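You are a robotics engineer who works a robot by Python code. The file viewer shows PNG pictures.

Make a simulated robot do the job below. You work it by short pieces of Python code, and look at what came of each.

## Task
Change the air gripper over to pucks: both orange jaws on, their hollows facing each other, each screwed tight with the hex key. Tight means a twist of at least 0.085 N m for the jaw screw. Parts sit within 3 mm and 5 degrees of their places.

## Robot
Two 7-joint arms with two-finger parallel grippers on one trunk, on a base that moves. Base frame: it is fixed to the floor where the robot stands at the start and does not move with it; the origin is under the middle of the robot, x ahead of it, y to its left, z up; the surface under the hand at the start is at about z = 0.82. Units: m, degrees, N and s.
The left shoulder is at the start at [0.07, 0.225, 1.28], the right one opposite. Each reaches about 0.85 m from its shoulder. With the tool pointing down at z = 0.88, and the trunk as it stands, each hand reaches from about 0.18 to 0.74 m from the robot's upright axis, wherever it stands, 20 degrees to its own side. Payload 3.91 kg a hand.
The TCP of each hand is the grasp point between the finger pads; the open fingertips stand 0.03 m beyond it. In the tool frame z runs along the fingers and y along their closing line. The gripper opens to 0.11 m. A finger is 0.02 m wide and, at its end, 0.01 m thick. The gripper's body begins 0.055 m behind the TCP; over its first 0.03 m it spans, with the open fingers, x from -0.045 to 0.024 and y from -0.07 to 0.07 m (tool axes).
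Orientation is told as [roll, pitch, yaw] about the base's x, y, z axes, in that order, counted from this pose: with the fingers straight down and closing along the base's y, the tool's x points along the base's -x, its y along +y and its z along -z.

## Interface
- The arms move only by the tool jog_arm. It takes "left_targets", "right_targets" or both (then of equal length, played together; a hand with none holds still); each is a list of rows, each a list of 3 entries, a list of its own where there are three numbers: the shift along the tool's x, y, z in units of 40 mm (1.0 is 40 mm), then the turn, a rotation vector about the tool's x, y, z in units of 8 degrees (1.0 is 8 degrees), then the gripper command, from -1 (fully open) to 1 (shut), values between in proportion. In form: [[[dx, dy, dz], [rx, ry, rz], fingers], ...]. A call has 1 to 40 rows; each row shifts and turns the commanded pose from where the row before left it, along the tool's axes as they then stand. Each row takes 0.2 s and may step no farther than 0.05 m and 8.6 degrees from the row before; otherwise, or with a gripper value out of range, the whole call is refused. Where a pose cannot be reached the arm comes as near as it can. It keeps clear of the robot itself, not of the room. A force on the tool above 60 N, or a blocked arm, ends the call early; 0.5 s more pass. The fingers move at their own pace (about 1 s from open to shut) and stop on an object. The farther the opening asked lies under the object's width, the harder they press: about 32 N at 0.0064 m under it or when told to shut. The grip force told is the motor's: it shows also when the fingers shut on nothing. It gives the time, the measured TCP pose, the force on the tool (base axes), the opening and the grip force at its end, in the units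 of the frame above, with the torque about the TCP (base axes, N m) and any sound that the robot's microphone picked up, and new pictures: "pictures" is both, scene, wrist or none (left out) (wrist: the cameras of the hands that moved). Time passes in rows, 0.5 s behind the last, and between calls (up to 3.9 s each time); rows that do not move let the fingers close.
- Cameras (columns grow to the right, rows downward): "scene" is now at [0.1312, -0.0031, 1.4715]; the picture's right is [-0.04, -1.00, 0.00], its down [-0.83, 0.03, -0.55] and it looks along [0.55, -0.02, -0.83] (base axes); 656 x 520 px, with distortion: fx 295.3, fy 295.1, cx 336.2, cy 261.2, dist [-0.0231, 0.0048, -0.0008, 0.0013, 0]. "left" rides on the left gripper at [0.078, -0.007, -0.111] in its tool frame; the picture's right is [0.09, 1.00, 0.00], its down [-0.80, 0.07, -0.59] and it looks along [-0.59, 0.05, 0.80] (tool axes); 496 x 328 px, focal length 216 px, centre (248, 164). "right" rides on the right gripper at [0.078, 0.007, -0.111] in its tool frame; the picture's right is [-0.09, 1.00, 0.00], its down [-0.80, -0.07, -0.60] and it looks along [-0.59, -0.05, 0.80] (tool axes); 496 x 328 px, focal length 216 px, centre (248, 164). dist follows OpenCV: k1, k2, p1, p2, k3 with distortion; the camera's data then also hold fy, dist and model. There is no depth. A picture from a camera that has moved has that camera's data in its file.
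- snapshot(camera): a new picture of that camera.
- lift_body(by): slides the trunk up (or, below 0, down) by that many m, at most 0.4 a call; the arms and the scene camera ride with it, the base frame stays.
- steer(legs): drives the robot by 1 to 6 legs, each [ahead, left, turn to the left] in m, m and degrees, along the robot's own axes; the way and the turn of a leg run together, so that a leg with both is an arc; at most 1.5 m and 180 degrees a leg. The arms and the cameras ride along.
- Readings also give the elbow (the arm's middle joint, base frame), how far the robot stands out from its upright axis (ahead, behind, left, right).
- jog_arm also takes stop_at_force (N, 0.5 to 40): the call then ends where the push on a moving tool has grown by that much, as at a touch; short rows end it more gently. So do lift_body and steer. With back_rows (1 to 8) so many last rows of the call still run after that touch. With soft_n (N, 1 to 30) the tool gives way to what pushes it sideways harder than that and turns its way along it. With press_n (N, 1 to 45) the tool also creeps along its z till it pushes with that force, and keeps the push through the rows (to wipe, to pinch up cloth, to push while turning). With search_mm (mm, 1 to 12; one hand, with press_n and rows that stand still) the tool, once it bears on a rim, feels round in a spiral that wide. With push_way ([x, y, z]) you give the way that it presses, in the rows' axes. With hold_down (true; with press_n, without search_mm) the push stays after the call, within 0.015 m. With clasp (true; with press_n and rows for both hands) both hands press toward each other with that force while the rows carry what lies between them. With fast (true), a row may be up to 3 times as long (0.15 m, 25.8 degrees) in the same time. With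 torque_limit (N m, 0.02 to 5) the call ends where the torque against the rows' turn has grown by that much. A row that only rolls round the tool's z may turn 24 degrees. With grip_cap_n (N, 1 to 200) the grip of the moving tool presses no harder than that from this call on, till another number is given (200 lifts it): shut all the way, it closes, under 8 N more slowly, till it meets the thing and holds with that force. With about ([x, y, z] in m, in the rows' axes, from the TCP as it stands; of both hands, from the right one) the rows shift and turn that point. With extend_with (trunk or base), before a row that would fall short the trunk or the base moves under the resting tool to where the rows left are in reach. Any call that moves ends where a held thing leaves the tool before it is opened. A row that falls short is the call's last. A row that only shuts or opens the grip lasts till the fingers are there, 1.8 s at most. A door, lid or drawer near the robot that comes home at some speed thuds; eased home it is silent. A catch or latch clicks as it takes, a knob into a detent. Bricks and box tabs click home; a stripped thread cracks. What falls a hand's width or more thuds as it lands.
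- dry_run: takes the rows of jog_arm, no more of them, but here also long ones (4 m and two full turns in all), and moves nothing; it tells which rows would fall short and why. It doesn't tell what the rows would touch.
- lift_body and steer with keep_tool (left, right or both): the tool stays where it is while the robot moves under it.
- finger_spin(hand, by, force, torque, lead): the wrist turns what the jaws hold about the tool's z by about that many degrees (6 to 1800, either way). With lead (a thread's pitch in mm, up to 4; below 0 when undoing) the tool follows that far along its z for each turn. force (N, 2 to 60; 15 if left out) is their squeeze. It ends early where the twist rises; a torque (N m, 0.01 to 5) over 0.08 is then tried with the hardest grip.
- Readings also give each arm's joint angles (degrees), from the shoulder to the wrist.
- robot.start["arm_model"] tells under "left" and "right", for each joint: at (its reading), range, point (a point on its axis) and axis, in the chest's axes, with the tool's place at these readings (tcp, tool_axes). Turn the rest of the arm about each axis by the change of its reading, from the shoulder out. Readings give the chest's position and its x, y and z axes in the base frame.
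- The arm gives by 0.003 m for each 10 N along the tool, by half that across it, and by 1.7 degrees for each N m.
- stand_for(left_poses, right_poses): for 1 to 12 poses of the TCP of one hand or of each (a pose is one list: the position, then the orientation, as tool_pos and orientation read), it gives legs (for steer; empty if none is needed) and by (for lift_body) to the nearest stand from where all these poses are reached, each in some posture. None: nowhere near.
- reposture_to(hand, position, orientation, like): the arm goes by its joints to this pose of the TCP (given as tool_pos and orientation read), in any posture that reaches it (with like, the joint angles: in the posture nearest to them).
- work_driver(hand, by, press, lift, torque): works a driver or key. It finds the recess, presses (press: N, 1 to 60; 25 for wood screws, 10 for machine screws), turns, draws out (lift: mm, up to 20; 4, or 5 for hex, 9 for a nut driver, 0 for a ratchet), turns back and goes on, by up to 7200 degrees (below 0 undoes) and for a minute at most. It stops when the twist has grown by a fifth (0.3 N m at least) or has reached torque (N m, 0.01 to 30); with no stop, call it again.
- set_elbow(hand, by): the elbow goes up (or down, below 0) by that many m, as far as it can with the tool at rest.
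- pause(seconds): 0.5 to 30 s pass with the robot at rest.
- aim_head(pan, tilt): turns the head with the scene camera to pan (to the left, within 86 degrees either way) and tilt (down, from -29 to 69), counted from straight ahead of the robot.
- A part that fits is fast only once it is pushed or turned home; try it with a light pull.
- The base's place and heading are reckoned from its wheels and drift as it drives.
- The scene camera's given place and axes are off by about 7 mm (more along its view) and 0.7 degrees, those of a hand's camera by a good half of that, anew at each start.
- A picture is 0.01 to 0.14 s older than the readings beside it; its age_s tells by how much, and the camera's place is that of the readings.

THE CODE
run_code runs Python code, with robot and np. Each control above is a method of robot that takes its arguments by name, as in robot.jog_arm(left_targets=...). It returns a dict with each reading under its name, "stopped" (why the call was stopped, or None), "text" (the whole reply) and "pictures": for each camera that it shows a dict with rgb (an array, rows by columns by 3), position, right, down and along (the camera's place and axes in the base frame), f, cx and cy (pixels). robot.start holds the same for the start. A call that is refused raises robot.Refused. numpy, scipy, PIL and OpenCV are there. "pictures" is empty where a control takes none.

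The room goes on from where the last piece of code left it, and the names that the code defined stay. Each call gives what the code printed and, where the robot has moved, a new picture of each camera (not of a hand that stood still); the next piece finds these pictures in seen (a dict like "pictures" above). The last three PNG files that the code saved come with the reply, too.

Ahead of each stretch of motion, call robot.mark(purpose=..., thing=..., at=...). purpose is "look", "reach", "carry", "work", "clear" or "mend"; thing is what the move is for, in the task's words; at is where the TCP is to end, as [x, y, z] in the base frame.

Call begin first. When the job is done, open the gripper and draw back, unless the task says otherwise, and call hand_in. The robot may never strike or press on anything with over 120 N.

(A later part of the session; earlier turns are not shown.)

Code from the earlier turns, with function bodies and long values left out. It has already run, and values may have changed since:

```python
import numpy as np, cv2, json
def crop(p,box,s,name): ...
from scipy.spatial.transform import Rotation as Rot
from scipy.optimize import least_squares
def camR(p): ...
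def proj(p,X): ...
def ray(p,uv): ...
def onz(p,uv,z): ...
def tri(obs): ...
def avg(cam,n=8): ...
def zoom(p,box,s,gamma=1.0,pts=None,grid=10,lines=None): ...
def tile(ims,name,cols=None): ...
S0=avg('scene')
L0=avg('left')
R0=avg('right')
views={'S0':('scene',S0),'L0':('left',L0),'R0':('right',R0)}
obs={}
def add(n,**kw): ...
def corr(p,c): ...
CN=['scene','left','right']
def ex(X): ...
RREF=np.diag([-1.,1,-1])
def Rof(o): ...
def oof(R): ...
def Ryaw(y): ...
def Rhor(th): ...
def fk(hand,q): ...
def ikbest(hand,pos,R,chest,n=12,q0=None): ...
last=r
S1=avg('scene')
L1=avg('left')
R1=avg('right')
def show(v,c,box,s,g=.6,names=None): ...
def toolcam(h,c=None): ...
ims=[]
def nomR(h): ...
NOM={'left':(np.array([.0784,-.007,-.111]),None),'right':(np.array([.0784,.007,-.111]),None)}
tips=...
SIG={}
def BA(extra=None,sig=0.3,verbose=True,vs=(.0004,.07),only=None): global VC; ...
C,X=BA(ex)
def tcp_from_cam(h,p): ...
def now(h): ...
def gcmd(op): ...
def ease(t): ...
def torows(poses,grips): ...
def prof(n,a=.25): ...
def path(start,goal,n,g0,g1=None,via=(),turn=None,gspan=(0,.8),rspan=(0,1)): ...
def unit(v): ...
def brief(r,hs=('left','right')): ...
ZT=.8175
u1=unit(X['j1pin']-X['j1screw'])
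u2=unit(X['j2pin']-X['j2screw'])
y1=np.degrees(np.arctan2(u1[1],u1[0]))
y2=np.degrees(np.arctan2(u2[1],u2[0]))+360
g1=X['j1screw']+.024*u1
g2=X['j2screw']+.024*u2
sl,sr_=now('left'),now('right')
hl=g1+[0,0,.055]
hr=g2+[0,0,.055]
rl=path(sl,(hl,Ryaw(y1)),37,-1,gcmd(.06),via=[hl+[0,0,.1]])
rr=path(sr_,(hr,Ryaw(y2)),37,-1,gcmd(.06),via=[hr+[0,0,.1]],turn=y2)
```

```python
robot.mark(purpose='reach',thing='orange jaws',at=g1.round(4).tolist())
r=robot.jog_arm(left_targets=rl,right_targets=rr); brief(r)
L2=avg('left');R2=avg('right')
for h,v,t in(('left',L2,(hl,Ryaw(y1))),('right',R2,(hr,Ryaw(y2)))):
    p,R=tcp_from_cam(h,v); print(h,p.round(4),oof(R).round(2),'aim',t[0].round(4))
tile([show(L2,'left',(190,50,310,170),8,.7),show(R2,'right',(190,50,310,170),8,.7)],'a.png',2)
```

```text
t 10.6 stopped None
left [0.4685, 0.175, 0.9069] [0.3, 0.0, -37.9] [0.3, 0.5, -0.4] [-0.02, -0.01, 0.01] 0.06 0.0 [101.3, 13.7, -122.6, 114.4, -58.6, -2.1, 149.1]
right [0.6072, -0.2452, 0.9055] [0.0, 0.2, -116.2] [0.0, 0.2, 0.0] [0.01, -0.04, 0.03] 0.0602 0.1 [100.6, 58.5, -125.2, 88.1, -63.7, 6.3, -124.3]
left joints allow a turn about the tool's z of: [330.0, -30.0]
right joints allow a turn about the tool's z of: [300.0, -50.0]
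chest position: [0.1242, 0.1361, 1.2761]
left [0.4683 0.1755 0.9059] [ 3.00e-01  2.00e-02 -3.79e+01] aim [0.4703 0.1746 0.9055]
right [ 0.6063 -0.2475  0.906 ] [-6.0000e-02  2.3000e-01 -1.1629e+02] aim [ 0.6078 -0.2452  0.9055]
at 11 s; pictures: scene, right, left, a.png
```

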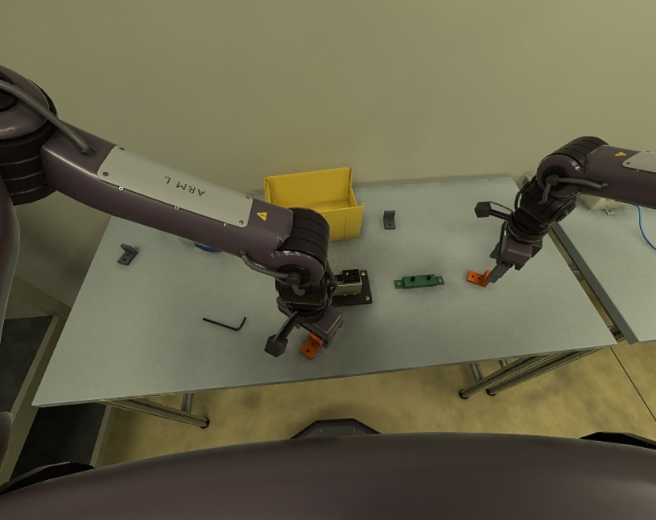

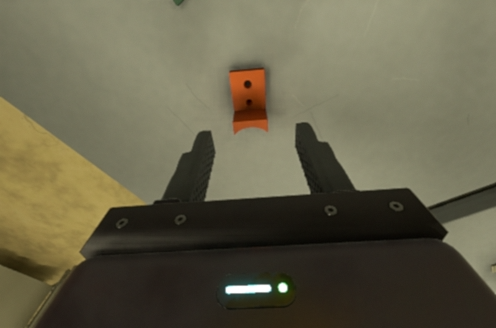

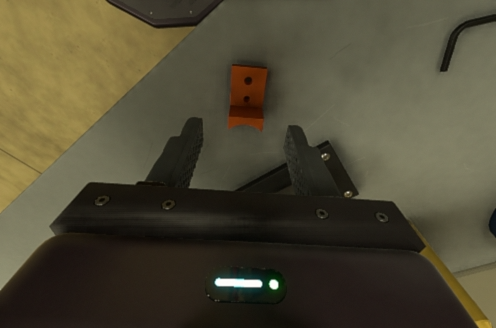

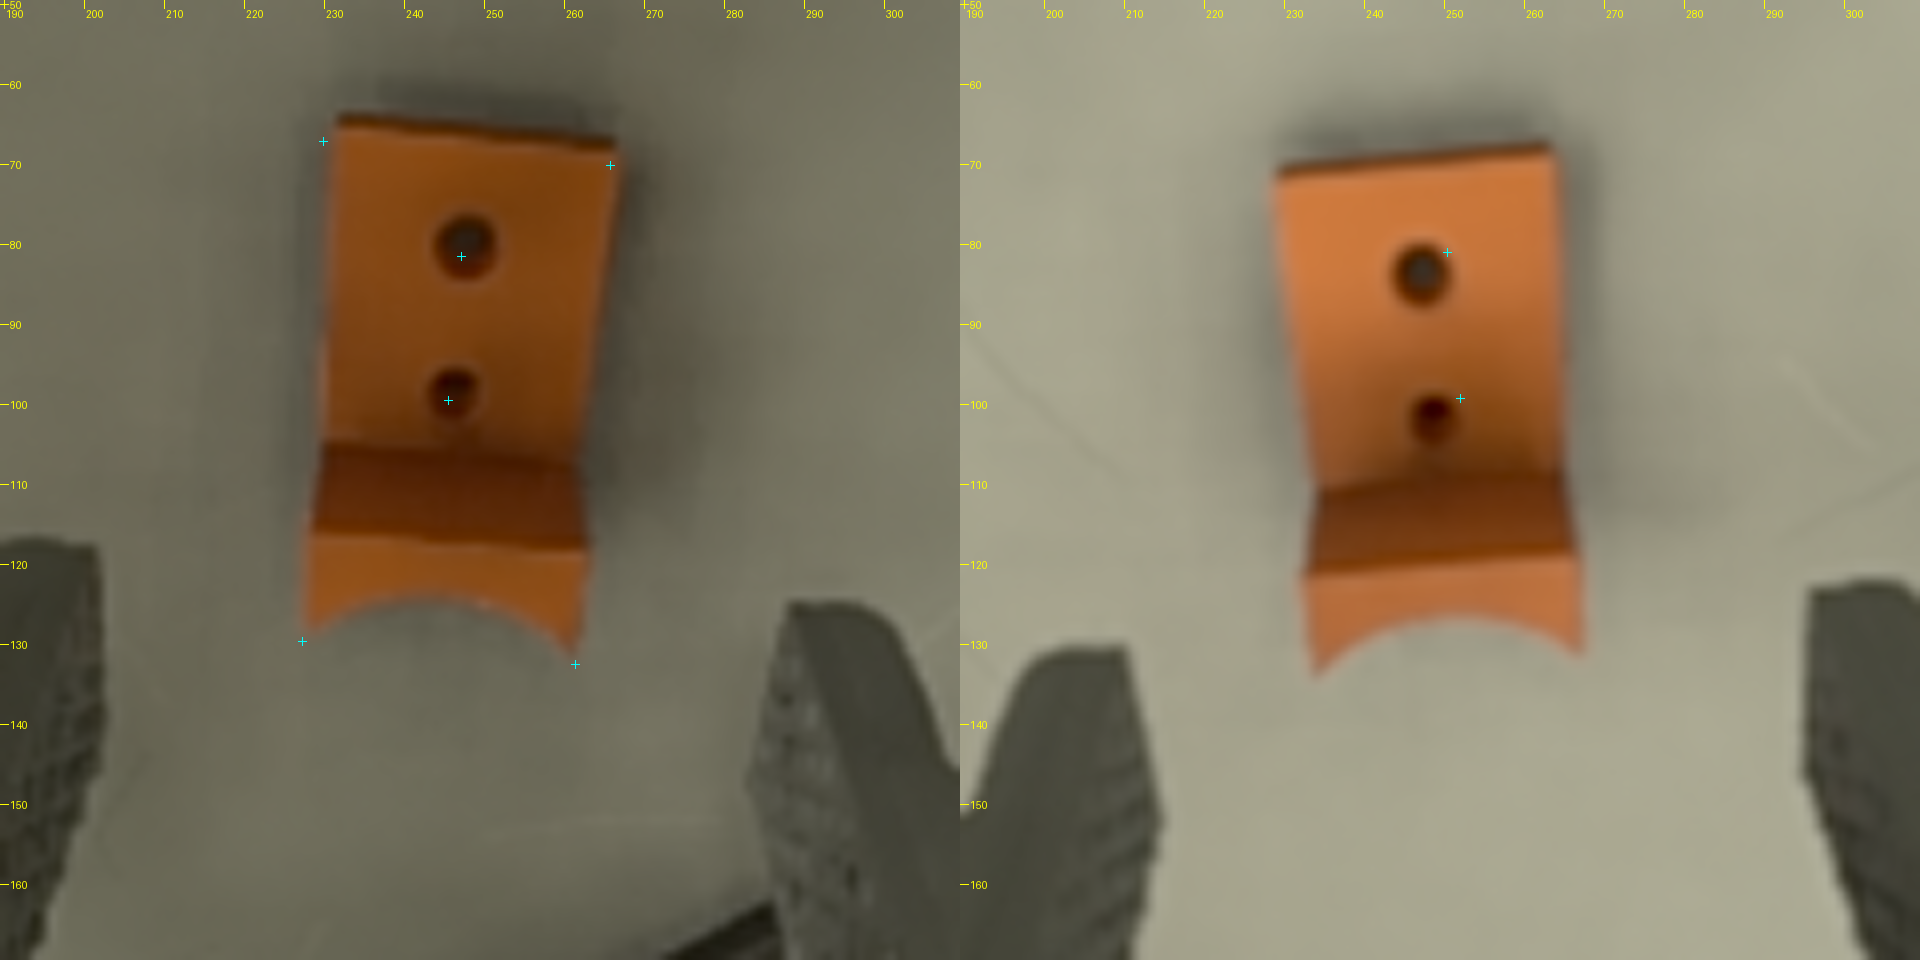

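```python
views.update(L2=('left',L2),R2=('right',R2))
add('j1screw',L2=(247.7,80.3));add('j1pin',L2=(246.2,98.6));add('j1cB',L2=(231.3,65.2));add('j1cA',L2=(267.3,68.3));add('j1tB',L2=(227.5,129.2));add('j1tA',L2=(261.5,132))
add('j2screw',R2=(247.3,83.7));add('j2pin',R2=(248.6,101.9))
add('j2cB',R2=(228.5,72),R1=(152.6,127.6),S1=(468.8,270.8));add('j2cA',R2=(264,68.8),R1=(154.6,114.4),S1=(466.3,280.8))
tips+=[('left',.060,(1,1),(287.8,124.7)),('left',.060,(1,-1),(201.8,117.8)),('right',.0601,(1,1),(295.7,123.1)),('right',.0601,(1,-1),(210.3,130.1))]
SIG['j2cA']=SIG['j2cB']=.5
def ex(X):
    r=[]
    for g in (['j1screw','j1pin','j1cA','j1cB','j2screw','j2pin','j2cA','j2cB'],['j1tA','j1tB'],['holeL','holeR'],['pinL','pinR'],['scrL','scrR'],['keyTip','keyShort','keyElb'],['boltNL','boltNR','boltFR','boltFL']):
        z=np.array([X[n][2] for n in g]); r+=list((z-z.mean())/.0002)
    r.append((X['j1screw'][2]-X['keyTip'][2]-.004)/.002)
    r.append((X['keyTip'][2]-.8215)/.004)
    return r
C,X=BA(ex,vs=(.0006,.07))
tile([show(L2,'left',(430,5,496,85),10,.7),show(L2,'left',(300,130,370,210),10,.7)],'a.png',2)
for h,v in (('L2',L2),('R2',R2)):
    q=VC[h]; zf=X['j1screw'][2]
    if h=='L2': pts=[(229.6,104.6),(261.8,107.3)];top=[(228,116),(263.4,118.6),(227.5,129.2),(261.5,132)];s=X['j1screw'];u=unit(X['j1pin']-s)
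    else: pts=[(234.2,110.6),(265,108.2)];top=[(232.2,121.6),(266.8,118.6),(234,134.5),(267.5,132)];s=X['j2screw'];u=unit(X['j2pin']-s)
    w=np.cross([0,0,1],u)
    print(h,'wall',[np.round([(onz(q,p,zf)-s)@u,(onz(q,p,zf)-s)@w],4) for p in pts])
    for zt in (.020,.022,.024): print(zt,[np.round([(onz(q,p,zf+zt)-s)@u,(onz(q,p,zf+zt)-s)@w],4).tolist() for p in top])
```

```text
cost 924.9954817978916 215 drift,tip [-2.45  0.33 -1.85 -0.21 -0.11]
scene [-5.1  1.1  9.9] [0.38 0.43 0.41] sd [1.8 2.8 1.2]
left [2.9 1.8 2.8] [-0.09 -0.07 -0.03] sd [0.3 0.6 0.6]
right [-3.2 -0.2  1.2] [ 0.45 -0.34  0.21] sd [0.4 0.6 0.6]
S0 [-0.1 -0.  -0.1] [-0.   -0.01  0.01]; L0 [-0.2  0.3 -0.2] [-0.02 -0.02 -0.02]; R0 [ 0.1 -0.1 -0.2] [0.03 0.01 0.01]; S1 [-0.1  0.   0.1] [0.01 0.02 0.  ]; L1 [ 0.1 -0.2 -0.2] [0.03 0.01 0.02]; R1 [ 0.1  0.  -0.9] [ 0.01 -0.01  0.02]; L2 [-0.5  0.6  0.3] [-0.03 -0.02 -0.02]; R2 [ 0.2 -1.3  0.5] [0.05 0.   0.01]; 
j1screw [0.4508 0.1896 0.8251] [0.6 0.5 1.1] R0 0.2
j1pin [0.4634 0.1798 0.8252] [0.6 0.5 1.1] R0 0.3
j1cA [0.4516 0.2082 0.8251] [0.6 0.5 1.1] S0 0.4
j1cB [0.4335 0.1844 0.825 ] [0.6 0.5 1.1] R0 0.5
j1tA [0.4888 0.1796 0.8476] [0.7 0.6 1.1] R0 0.7
j1tB [0.4707 0.1554 0.8475] [0.6 0.6 1.1] R0 1.0
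holeL [0.5956 0.1877 0.8854] [0.6 0.5 1.1] L0 0.3
pinL [0.5963 0.1714 0.8913] [0.7 0.6 1.2] S0 0.3
holeR [0.6012 0.0798 0.8855] [0.6 0.5 1.1] L0 0.2
pinR [0.6004 0.0957 0.8914] [0.7 0.6 1.2] L0 0.2
boltNL [0.5599 0.2157 0.8279] [0.7 0.7 1.3] R0 0.5
boltNR [0.5684 0.0477 0.8279] [0.7 0.6 1.4] S0 0.5
boltFR [0.6356 0.0507 0.8279] [1.  0.7 1.4] L0 0.4
boltFL [0.6277 0.2194 0.8279] [1.  0.7 1.4] S0 0.5
j2screw [ 0.6161 -0.2228  0.8251] [0.6 0.7 1.1] R1 0.2
j2pin [ 0.6088 -0.237   0.8251] [0.6 0.7 1.1] R1 0.2
scrL [ 0.6084 -0.0661  0.8391] [1.  0.7 1.6] L0 0.3
scrR [ 0.6104 -0.1061  0.8391] [1.  0.8 1.6] S1 0.2
gNL [ 0.5949 -0.0251  0.8179] [0.8 0.5 1.5] S0 0.2
gbL [ 0.6058 -0.0347  0.822 ] [1.1 0.7 2.1] L0 0.2
gbR [ 0.6111 -0.1385  0.8221] [1.2 1.  2.2] S0 0.2
keyTip [0.5374 0.4316 0.8218] [1.  1.1 1.5] L1 0.5
keyShort [0.5364 0.3334 0.8218] [0.9 0.8 1.5] S0 0.3
keyElb [0.5052 0.3454 0.8217] [0.9 0.8 1.5] S1 0.4
j2cB [ 0.6127 -0.2077  0.8259] [0.6 0.7 1.1] R1 9.9
j2cA [ 0.6294 -0.2179  0.8243] [0.7 0.8 1.1] R1 11.5
L2 wall [array([ 0.0229, -0.0147]), array([0.0229, 0.015 ])]
0.02 [[0.0251, -0.0147], [0.0249, 0.0155], [0.0376, -0.0147], [0.0378, 0.0155]]
0.022 [[0.0242, -0.0146], [0.024, 0.0152], [0.0366, -0.0146], [0.0367, 0.0152]]
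0.024 [[0.0233, -0.0145], [0.0231, 0.015], [0.0355, -0.0145], [0.0357, 0.015]]
R2 wall [array([ 0.023, -0.014]), array([0.0229, 0.0143])]
0.02 [[0.0248, -0.0148], [0.0243, 0.0146], [0.0371, -0.0147], [0.0369, 0.0149]]
0.022 [[0.0239, -0.0146], [0.0234, 0.0145], [0.0361, -0.0145], [0.0359, 0.0148]]
0.024 [[0.023, -0.0143], [0.0225, 0.0144], [0.035, -0.0142], [0.0348, 0.0147]]
at 11 s; pictures: a.png
```

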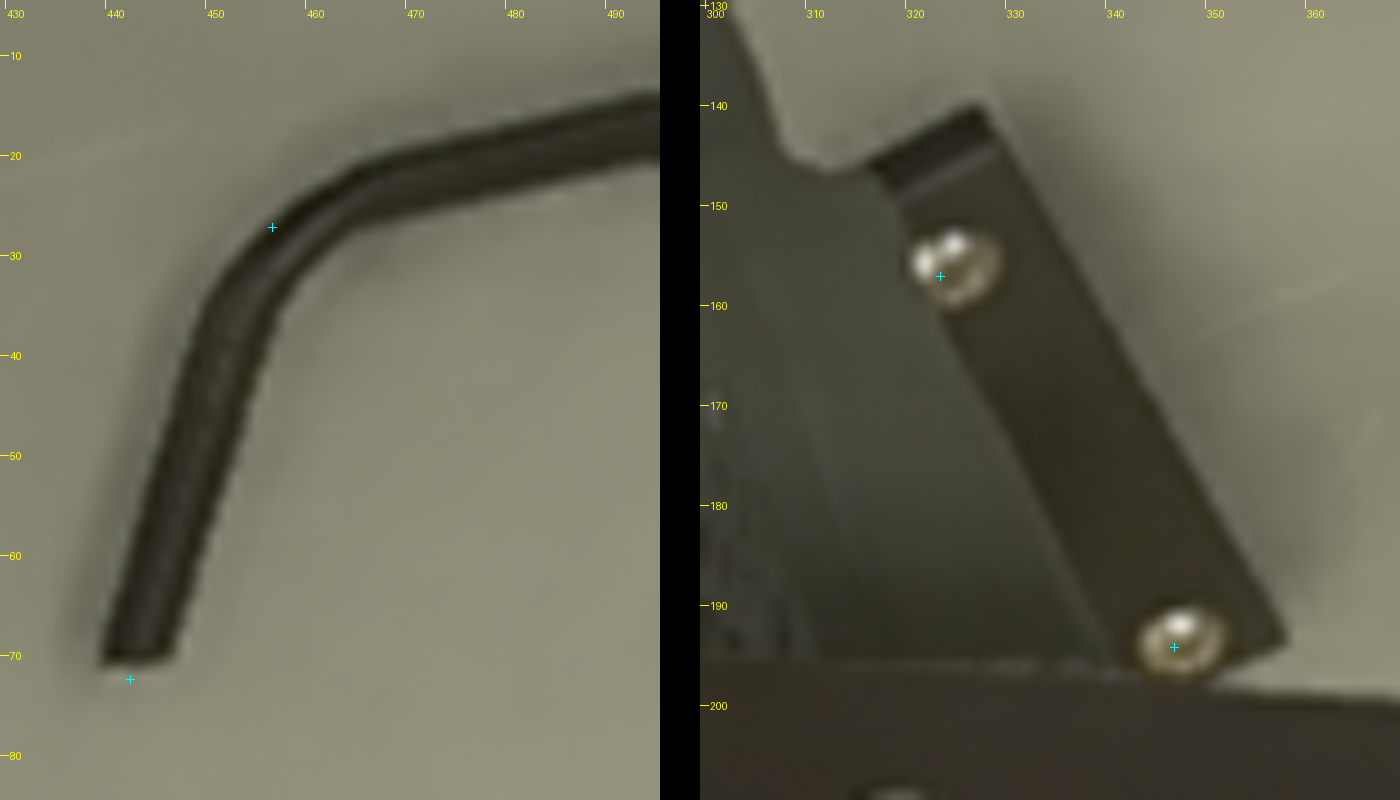

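```python
print(robot.snapshot(camera='left').keys())
def fuse(h,p,rd):
    p1,R1_=tcp_from_cam(h,p); p2=np.array(rd[h+'_tool_pos']);R2_=Rof(rd[h+'_orientation'])
    R=R1_@Rot.from_rotvec(Rot.from_matrix(R1_.T@R2_).as_rotvec()*.45).as_matrix(); t=(p1+p2)/2
    q=dict(p); q['position']=t+R@NOM[h][0]; q['right'],q['down'],q['along']=(R@nomR(h)).T; q['tcp']=(t,R); q['raw']=(p1,p2); return q
for k,h,p,rd in(('L0','left',L0,robot.start),('R0','right',R0,robot.start),('L1','left',L1,last),('R1','right',R1,last),('L2','left',L2,r),('R2','right',R2,r)):
    views[k]=(h,fuse(h,p,rd))
a,b=obs['j2cA']['R2'],obs['j2cB']['R2']; obs['j2cA']['R2']=b; obs['j2cB']['R2']=a
add('boltNL',L2=(325,156.3));add('boltFL',L2=(347.6,193.7));add('keyShort',L2=(443.2,70.8))
SIG[('keyShort','L2')]=1.;SIG[('boltNL','L2')]=SIG[('boltFL','L2')]=.8
C,X=BA(ex,vs=(.0005,.06))
for h,k,s,p in(('left','L2','j1screw','j1pin'),('right','R2','j2screw','j2pin')):
    t,R=views[k][1]['tcp']; print(h,t.round(4),oof(R).round(2),(R.T@(X[s]-t)).round(4),(R.T@(X[p]-t)).round(4))
```

```text
dict_keys(['stopped', 'text', 'taken', 'pictures'])
cost 39.983851031696936 221 drift,tip [-2.13  0.35 -1.6  -0.21 -0.09]
scene [-4.1 -0.5 10. ] [0.21 0.33 0.4 ] sd [1.8 2.7 1.1]
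left [2.7 2.1 2.9] [ 0.01 -0.    0.02] sd [0.3 0.6 0.6]
right [-3.3  0.2  1.2] [ 0.57 -0.29  0.18] sd [0.3 0.5 0.6]
S0 [ 0.   0.  -0.1] [-0.01 -0.   -0.  ]; L0 [-0.1  0.2 -0.1] [-0.02 -0.   -0.  ]; R0 [ 0.  -0.1 -0. ] [ 0.02 -0.   -0.  ]; S1 [-0.1 -0.   0.1] [0.01 0.01 0.01]; L1 [-0.  -0.1 -0.1] [0.02 0.   0.01]; R1 [-0.1  0.  -0.2] [ 0.01 -0.01  0.02]; L2 [-0.2 -0.1  0.2] [ 0.   -0.02 -0.01]; R2 [ 0.1 -0.4 -0.2] [ 0.02  0.01 -0.  ]; 
j1screw [0.4507 0.19   0.8243] [0.5 0.4 1. ] R0 0.2
j1pin [0.4633 0.1802 0.8243] [0.5 0.4 1. ] R0 0.3
j1cA [0.4515 0.2086 0.8242] [0.5 0.5 1. ] S0 0.4
j1cB [0.4332 0.1848 0.8242] [0.5 0.5 1. ] S0 0.4
j1tA [0.4887 0.18   0.8471] [0.6 0.5 1.1] R0 0.6
j1tB [0.4705 0.1557 0.8469] [0.6 0.5 1.1] R0 1.0
holeL [0.5956 0.1882 0.8847] [0.6 0.4 1. ] L0 0.3
pinL [0.5963 0.1718 0.8906] [0.7 0.5 1.1] S0 0.3
holeR [0.6012 0.0801 0.8847] [0.6 0.4 1. ] S1 0.3
pinR [0.6004 0.0961 0.8906] [0.7 0.6 1.1] L0 0.2
boltNL [0.5598 0.2163 0.8272] [0.7 0.6 1.2] L2 0.6
boltNR [0.5682 0.0481 0.8272] [0.7 0.6 1.2] S0 0.5
boltFR [0.6355 0.0511 0.8272] [0.9 0.7 1.2] L0 0.4
boltFL [0.6277 0.2199 0.8272] [0.9 0.6 1.2] S0 0.5
j2screw [ 0.616  -0.2224  0.8243] [0.5 0.6 1. ] R1 0.2
j2pin [ 0.6087 -0.2366  0.8243] [0.5 0.6 1. ] R1 0.3
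scrL [ 0.6083 -0.0658  0.8383] [0.9 0.7 1.6] R1 0.2
scrR [ 0.6104 -0.1058  0.8382] [0.9 0.8 1.6] S1 0.2
gNL [ 0.5948 -0.0247  0.817 ] [0.7 0.5 1.5] S0 0.2
gbL [ 0.6057 -0.0344  0.8211] [1.1 0.7 2.1] L0 0.2
gbR [ 0.611  -0.1382  0.8212] [1.2 1.  2.1] S0 0.2
keyTip [0.5373 0.4327 0.8207] [0.9 1.  1.3] L1 0.4
keyShort [0.5363 0.3343 0.8207] [0.8 0.7 1.3] S0 0.3
keyElb [0.5051 0.3463 0.8207] [0.8 0.8 1.3] S1 0.4
j2cB [ 0.6341 -0.2191  0.8242] [0.6 0.7 1. ] R1 0.7
j2cA [ 0.6074 -0.2056  0.8242] [0.6 0.6 1. ] R1 0.8
left [0.4684 0.1753 0.9064] [ 3.00e-01  1.00e-02 -3.79e+01] [0.023  0.0003 0.0821] [0.007  0.0003 0.0821]
right [ 0.6067 -0.2464  0.9057] [-3.0000e-02  2.2000e-01 -1.1625e+02] [ 0.0253 -0.0022  0.0816] [ 0.0093 -0.0025  0.0815]
at 11 s; pictures: none, as the robot has not moved
```

```python
ZT=.818
CUR={'left':views['L2'][1]['tcp'],'right':views['R2'][1]['tcp']}
def look(h,rd,name=None,n=8):
    v=fuse(h,avg(h,n),rd); CUR[h]=v['tcp']; v['open']=rd[h+'_opening']
    if name: views[name]=(h,v)
    return v
def hold(g,n=1): return [[[0,0,0],[0,0,0],g] for i in range(n)]
def ang(v): return float(np.degrees(np.arctan2(v[1],v[0])))
u1=unit(X['j1pin']-X['j1screw']+(X['j1tA']+X['j1tB']-X['j1cA']-X['j1cB'])/2*[1,1,0]);u2=unit(X['j2pin']-(X['j2cA']+X['j2cB'])/2)
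print(ang(u1),ang(u2),ang(X['j2pin']-X['j2screw']),ang(X['j2cA']-X['j2cB'])+90-360,ang(X['j1cA']-X['j1cB'])-90)
y1=-37.8;y2=-116.9
g1=X['j1screw']+.0235*u1;g2=X['j2screw']+.0235*u2;g1[2]=g2[2]=ZT+.033
rl=path(CUR['left'],(g1,Ryaw(y1)),5,gcmd(.06),gcmd(.048))+hold(1)
rr=path(CUR['right'],(g2,Ryaw(y2)),5,gcmd(.06),gcmd(.048))+hold(1)
robot.mark(purpose='reach',thing='orange jaws',at=g1.round(4).tolist())
r=robot.jog_arm(left_targets=rl,right_targets=rr); brief(r)
L3=look('left',r);R3=look('right',r)
print(g1,CUR['left'][0],g2,CUR['right'][0])
tile([show(L3,'left',(190,70,310,190),8,.7),show(R3,'right',(190,70,310,190),8,.7)],'a.png',2)
```

```text
-37.83166614039941 -116.34523994161285 -117.11959815582182 -116.81513862507063 -37.447913397527365
t 13.2 stopped None
left [0.4676, 0.1761, 0.8508] [-0.5, 0.1, -37.9] [-0.7, -0.4, 0.4] [0.0, 0.0, 0.01] 0.0292 32.1 [91.5, 14.0, -123.0, 108.0, -58.0, -8.2, 143.3]
right [0.605, -0.2418, 0.8517] [-0.1, -0.2, -116.7] [-0.7, -0.2, 0.4] [0.04, -0.01, 0.02] 0.0297 32.0 [93.3, 55.3, -125.8, 84.0, -57.2, 4.9, -123.5]
left joints allow a turn about the tool's z of: [330.0, -40.0]
right joints allow a turn about the tool's z of: [310.0, -50.0]
chest position: [0.1231, 0.1377, 1.2719]
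[0.46924    0.17554804 0.851     ] [0.46847401 0.17506733 0.8510501 ] [ 0.60560427 -0.24342958  0.851     ] [ 0.60510535 -0.24281014  0.8520582 ]
at 13 s; pictures: scene, right, left, a.png
```

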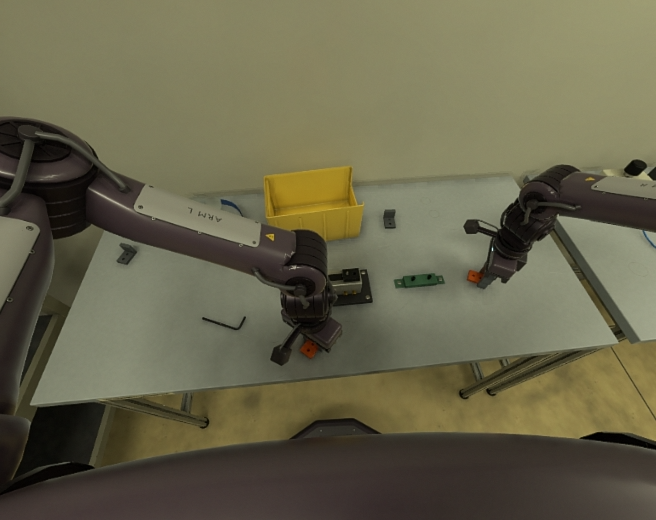

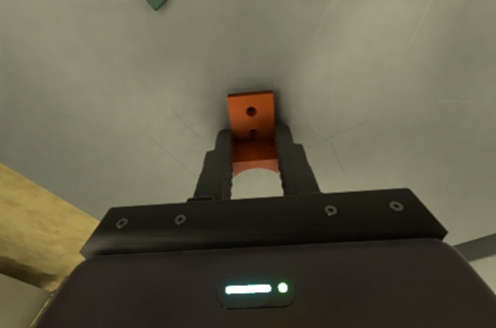

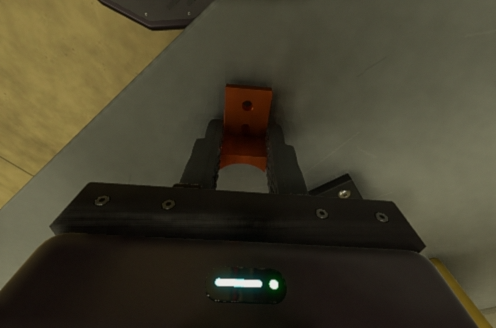

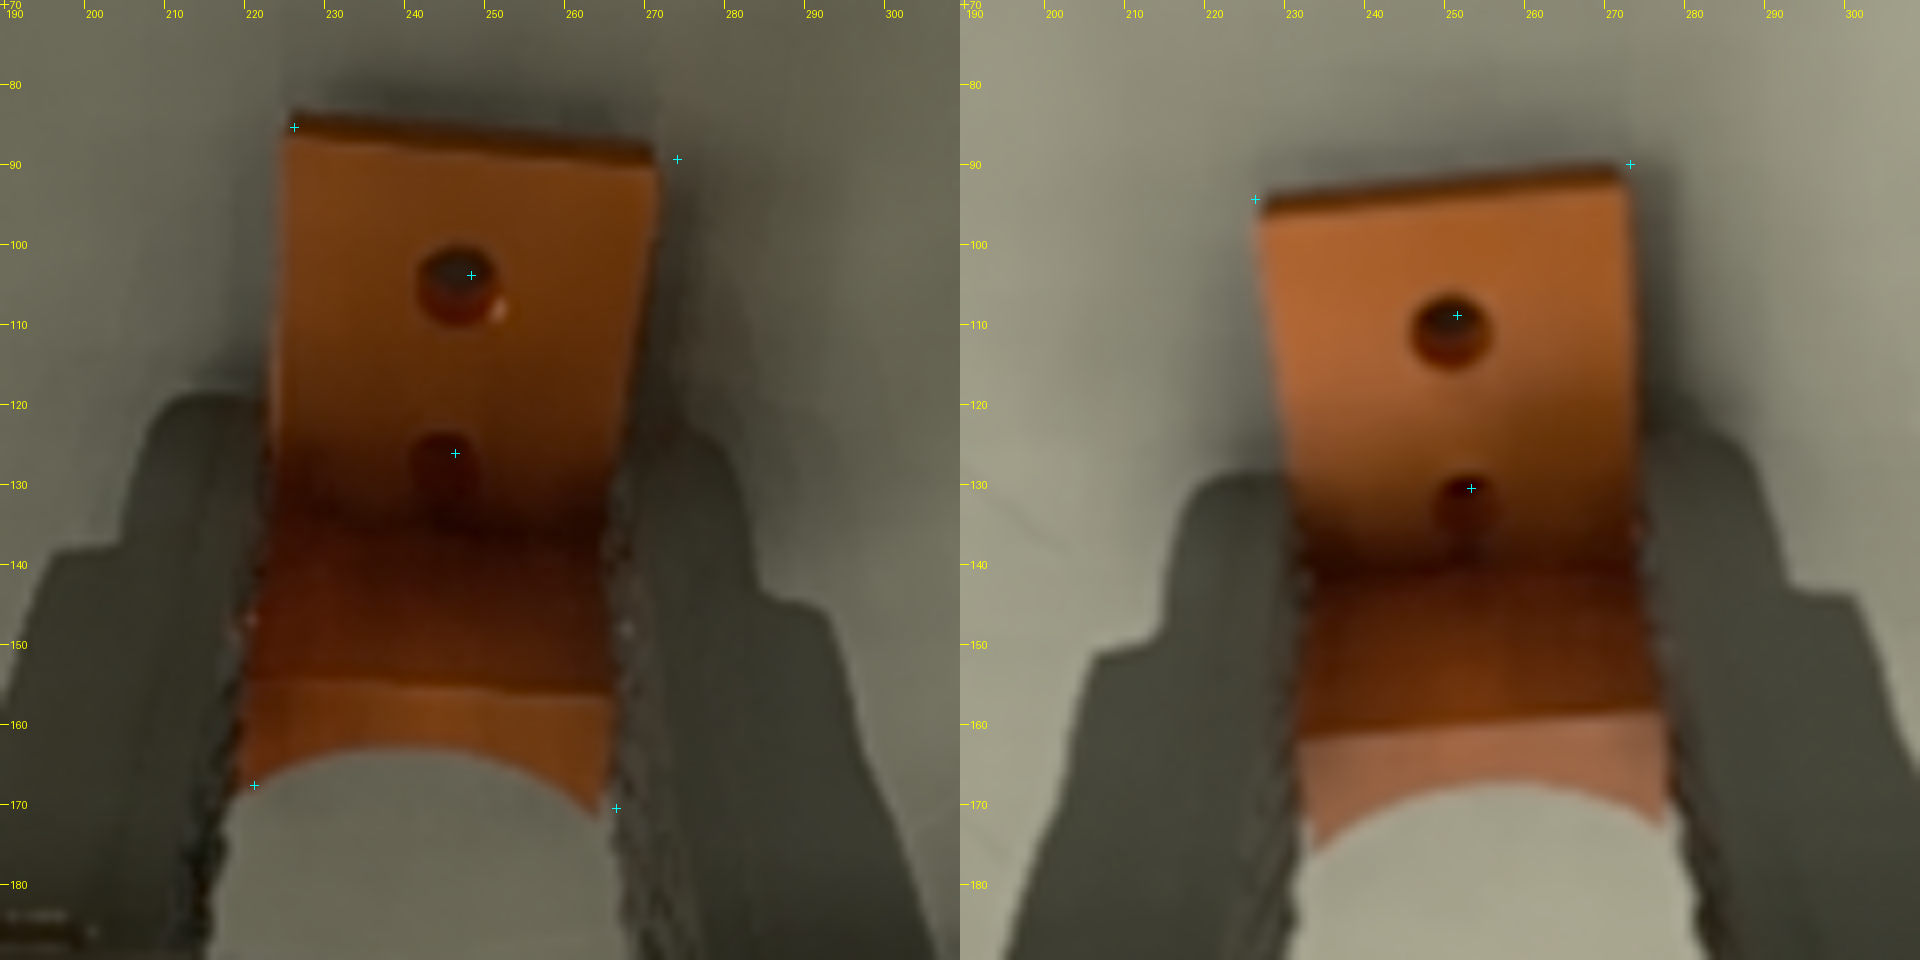

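```python
# jaw model + pose in hand
def jawpts(m):
    e,w,pu,wu,h,tu=m
    return np.array([[-e,-w,0],[-e,w,0],[0,0,0],[pu,0,0],[wu,-w,h],[wu,w,h],[tu,-w,h],[tu,w,h]])
JO={'L2':('left',[(231.3,65.2),(267.3,68.3),(247.7,80.3),(246.2,98.6),(228,116),(263.4,118.6),(227.5,129.2),(261.5,132)],views['L2'][1]),
    'R2':('right',[(228.5,72),(264,68.8),(247.3,83.7),(248.6,101.9),(232.2,121.6),(266.8,118.6),(234,134.5),(267.5,132)],views['R2'][1]),
    'L3':('left',[(224.8,86.5),(272,90.4),(246.6,105.3),(245,127.5),(220.2,154),(266.2,156.6),(218.3,169.3),(264.3,172.3)],L3),
    'R3':('right',[(226.3,96.7),(272.6,92.5),(250.9,111),(252.9,133),(231.3,162),(277.3,158.3),(233.5,176.8),(277.8,173.2)],R3)}
def f(x):
    r=[];m=x[:6]
    for i,(k,(h,uv,v)) in enumerate(JO.items()):
        p=x[6+6*i:12+6*i]; Rj=RREF@Rot.from_rotvec(p[3:]).as_matrix()
        r+=list(((proj(toolcam(h,C[h]),jawpts(m)@Rj.T+p[:3])-uv)/np.array([.4,.4,.2,.3,.4,.4,.6,.6])[:,None]).ravel())
        t,R=v['tcp']; r+=list((R@Rj)[:2,2]/np.radians(.4)); r.append(((t+R@p[:3])[2]-.8243)/.0008)
    r.append((m[2]-.016)/.0002)
    return r
s=least_squares(f,np.r_[.0105,.015,.016,.023,.024,.035,np.tile([.023,0,.05,0,0,0],4)],x_scale=.001)
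JM=s.x[:6];print(s.cost,JM.round(4))
INH={}
for i,k in enumerate(JO):
    p=s.x[6+6*i:12+6*i];print(k,p[:3].round(4),np.degrees(p[3:]).round(2)); INH[JO[k][0]]=(p[:3],RREF@Rot.from_rotvec(p[3:]).as_matrix())
ax=unit((X['holeL']-X['holeR'])*[1,1,0]); print('axis',ang(ax),ang(X['pinL']-X['pinR']),ang(X['boltNL']-X['boltNR']),ang(X['boltFL']-X['boltFR']))
Rz=lambda d:Rot.from_rotvec([0,0,np.radians(d)]).as_matrix()
def tcp_for_jaw(h,hole,yaw,dz):
    pj,Rj=INH[h]; R=Rz(yaw)@Rj.T; return hole+[0,0,.006+dz]-R@pj,R
YA=92.9
HL=tcp_for_jaw('left',X['holeL'],YA-180,.048); print(HL[0],oof(HL[1]))
WR=(np.array([.604,-.035,.975]),Ryaw(YA))
st=CUR['left'][0];rl=path(CUR['left'],HL,24,1,via=[st+[0,0,.09],st+[.02,0,.135]],rspan=(.08,1))
st=CUR['right'][0];rr=path(CUR['right'],WR,24,1,via=[st+[0,0,.09],st+[0,.03,.125]],rspan=(.04,1))
print(robot.dry_run(left_targets=rl,right_targets=rr)['text'])
```

```text
12.073215920770735 [0.011  0.0148 0.0161 0.0234 0.0239 0.0358]
L2 [0.023  0.0006 0.0819] [-0.43  0.03  0.04]
R2 [ 0.0248 -0.0026  0.0821] [ 0.   -0.25 -0.55]
L3 [ 0.0222 -0.0001  0.0266] [ 0.38 -0.06  0.11]
R3 [ 0.022  -0.0001  0.0272] [ 0.06 -0.03 -0.01]
axis 92.9588150729634 93.09543779490949 92.86424822332346 92.63920473072147
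[0.59697157 0.16596914 0.96519222] [-3.77892757e-01  6.32687406e-02 -8.72070155e+01]
every row is in reach
at 13 s; pictures: scene
```

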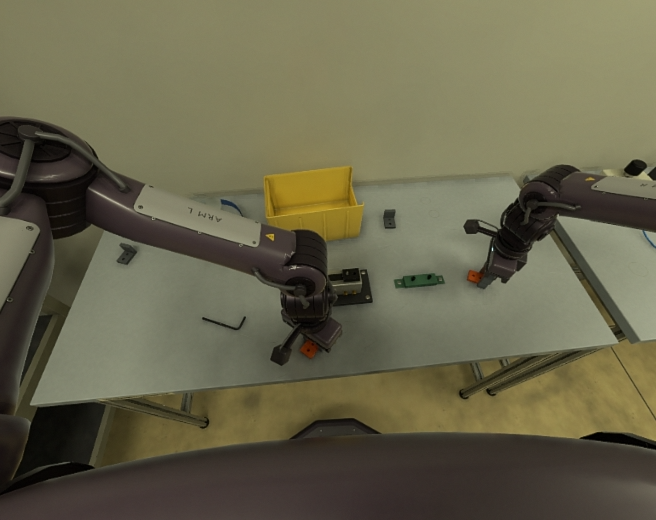

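```python
for h in INH: INH[h]=(INH[h][0],RREF.copy())
HL=tcp_for_jaw('left',X['holeL'],YA-180,.048)
st=CUR['left'][0];rl=path(CUR['left'],HL,24,1,via=[st+[0,0,.09],st+[.02,0,.135]],rspan=(.08,1))
robot.mark(purpose='carry',thing='orange jaws',at=HL[0].round(4).tolist())
r=robot.jog_arm(left_targets=rl,right_targets=rr); brief(r)
L4=look('left',r,'L4');R4=look('right',r,'R4')
print(HL[0],L4['raw'],R4['raw'])
tile([show(L4,'left',(180,20,320,170),7,.6),show(R4,'right',(190,10,320,160),7,.7)],'a.png',2)
```

```text
t 18.6 stopped None
left [0.597, 0.1657, 0.966] [0.3, 0.1, -87.2] [-0.2, 1.0, -0.4] [0.0, 0.0, -0.01] 0.0292 32.1 [108.0, 10.3, -121.7, 92.3, -60.9, 16.2, 84.1]
right [0.6043, -0.0339, 0.9764] [0.0, -0.1, 92.7] [0.0, 0.2, -0.3] [-0.02, -0.02, 0.0] 0.0297 31.9 [104.7, 36.8, -116.0, 100.1, -71.1, 8.5, 59.4]
left joints allow a turn about the tool's z of: [270.0, -100.0]
right joints allow a turn about the tool's z of: [110.0, -240.0]
chest position: [0.1247, 0.139, 1.2746]
[0.59683667 0.16599206 0.96521781] (array([0.59840562, 0.16527001, 0.96613373]), array([0.597 , 0.1657, 0.966 ])) (array([ 0.60446147, -0.03555274,  0.97621827]), array([ 0.6043, -0.0339,  0.9764]))
at 19 s; pictures: scene, right, left, a.png
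```

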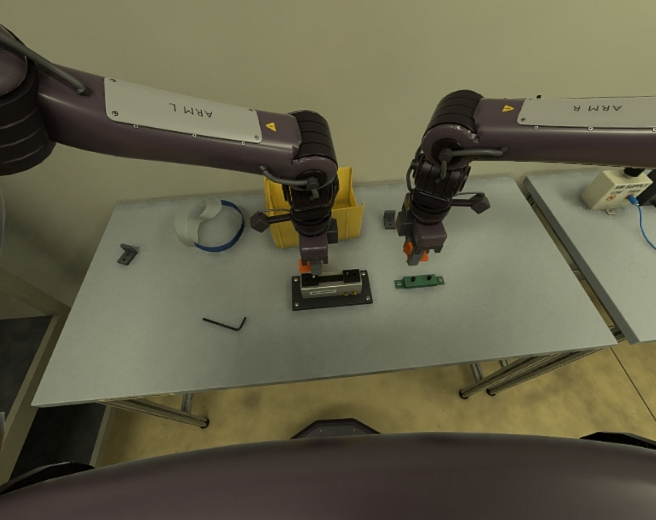

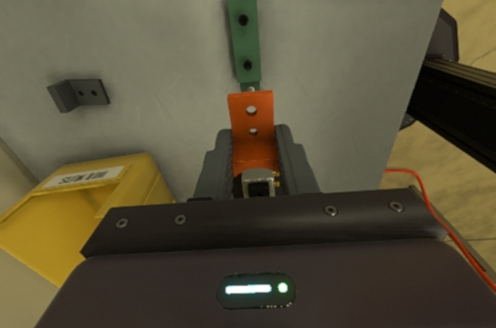

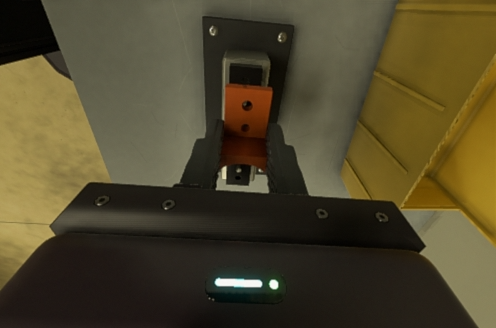

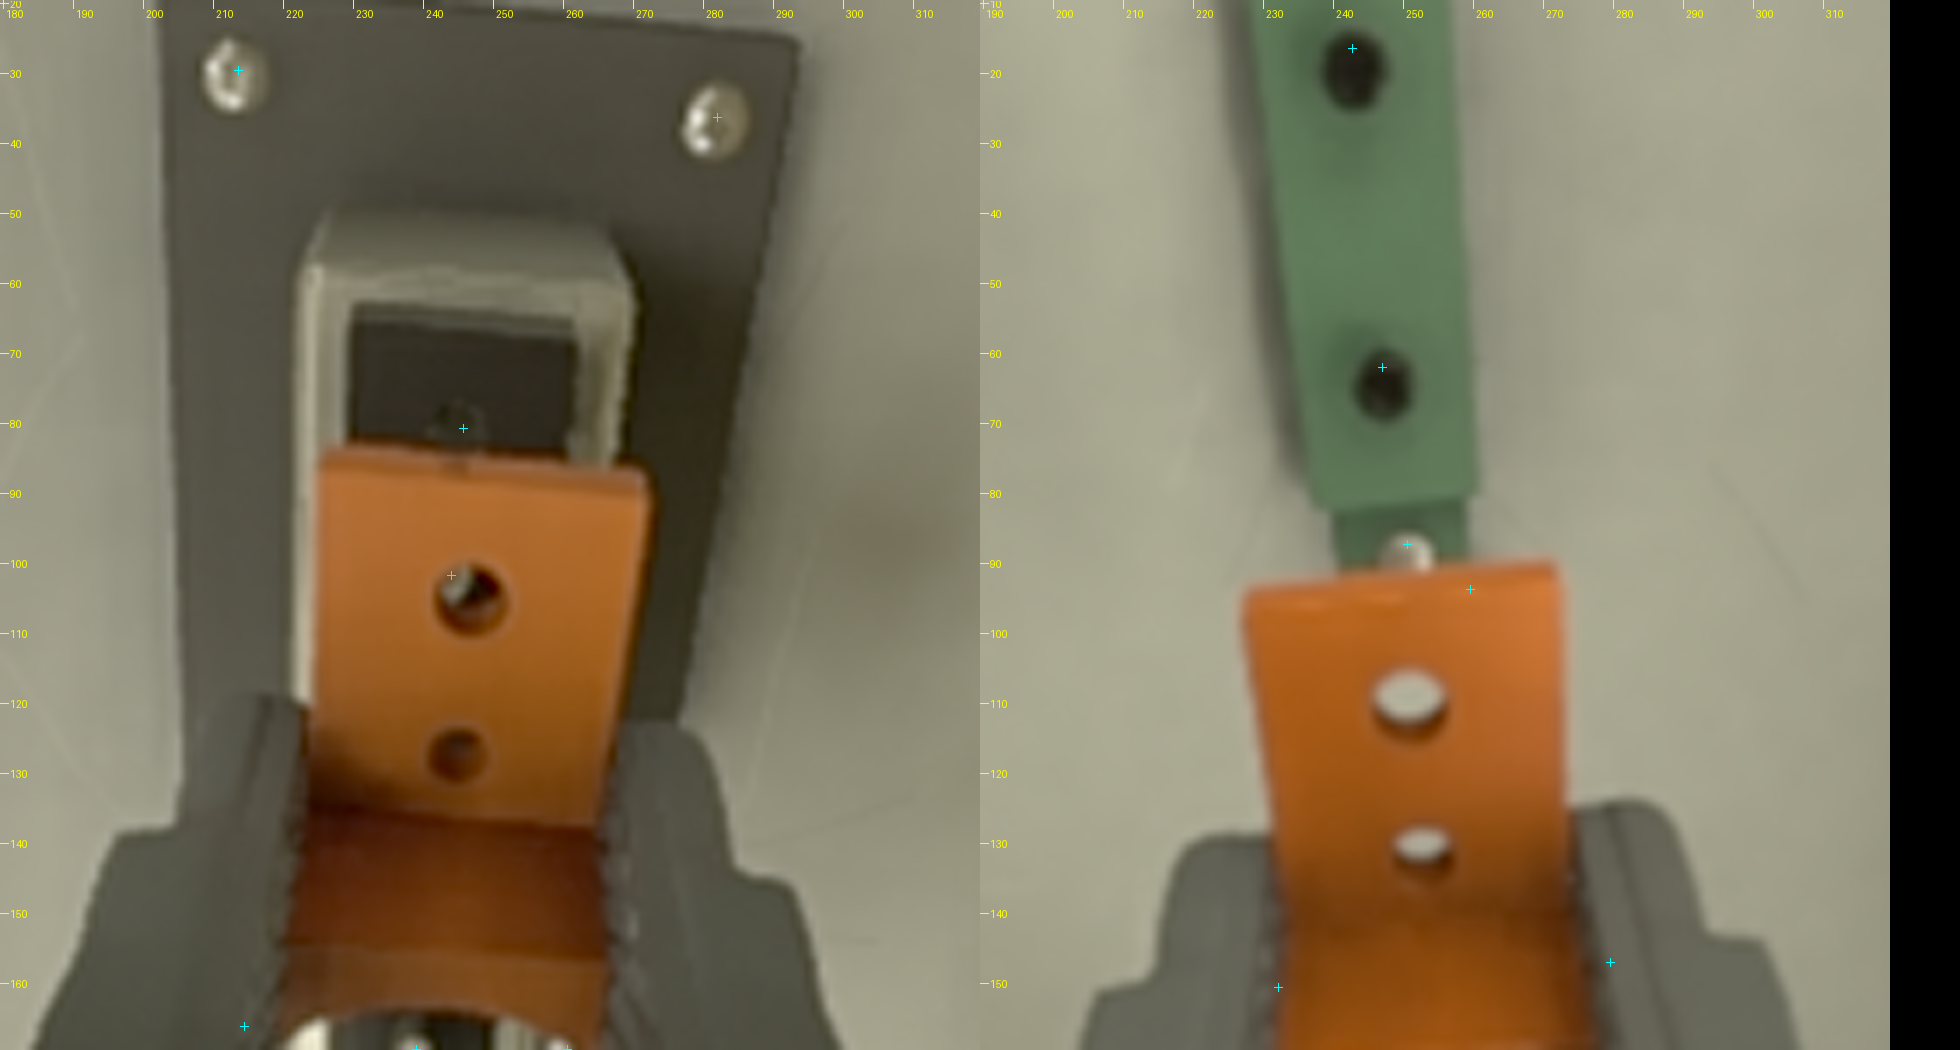

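```python
def stretch(v,lo,hi):
    q=dict(v); q['rgb']=np.clip((v['rgb']-lo)/(hi-lo),0,1)*255; return q
L4=look('left',r,'L4',24)
tile([show(stretch(L4,5,60),'left',(222,55,272,95),18,1),show(stretch(L4,5,110),'left',(214,155,264,195),18,.8),show(stretch(R4,5,110),'right',(232,162,282,202),18,.8),zoom(stretch(R4,5,110),(225,8,275,48),18,.8)],'a.png',2)
```

```text
at 19 s; pictures: a.png
```

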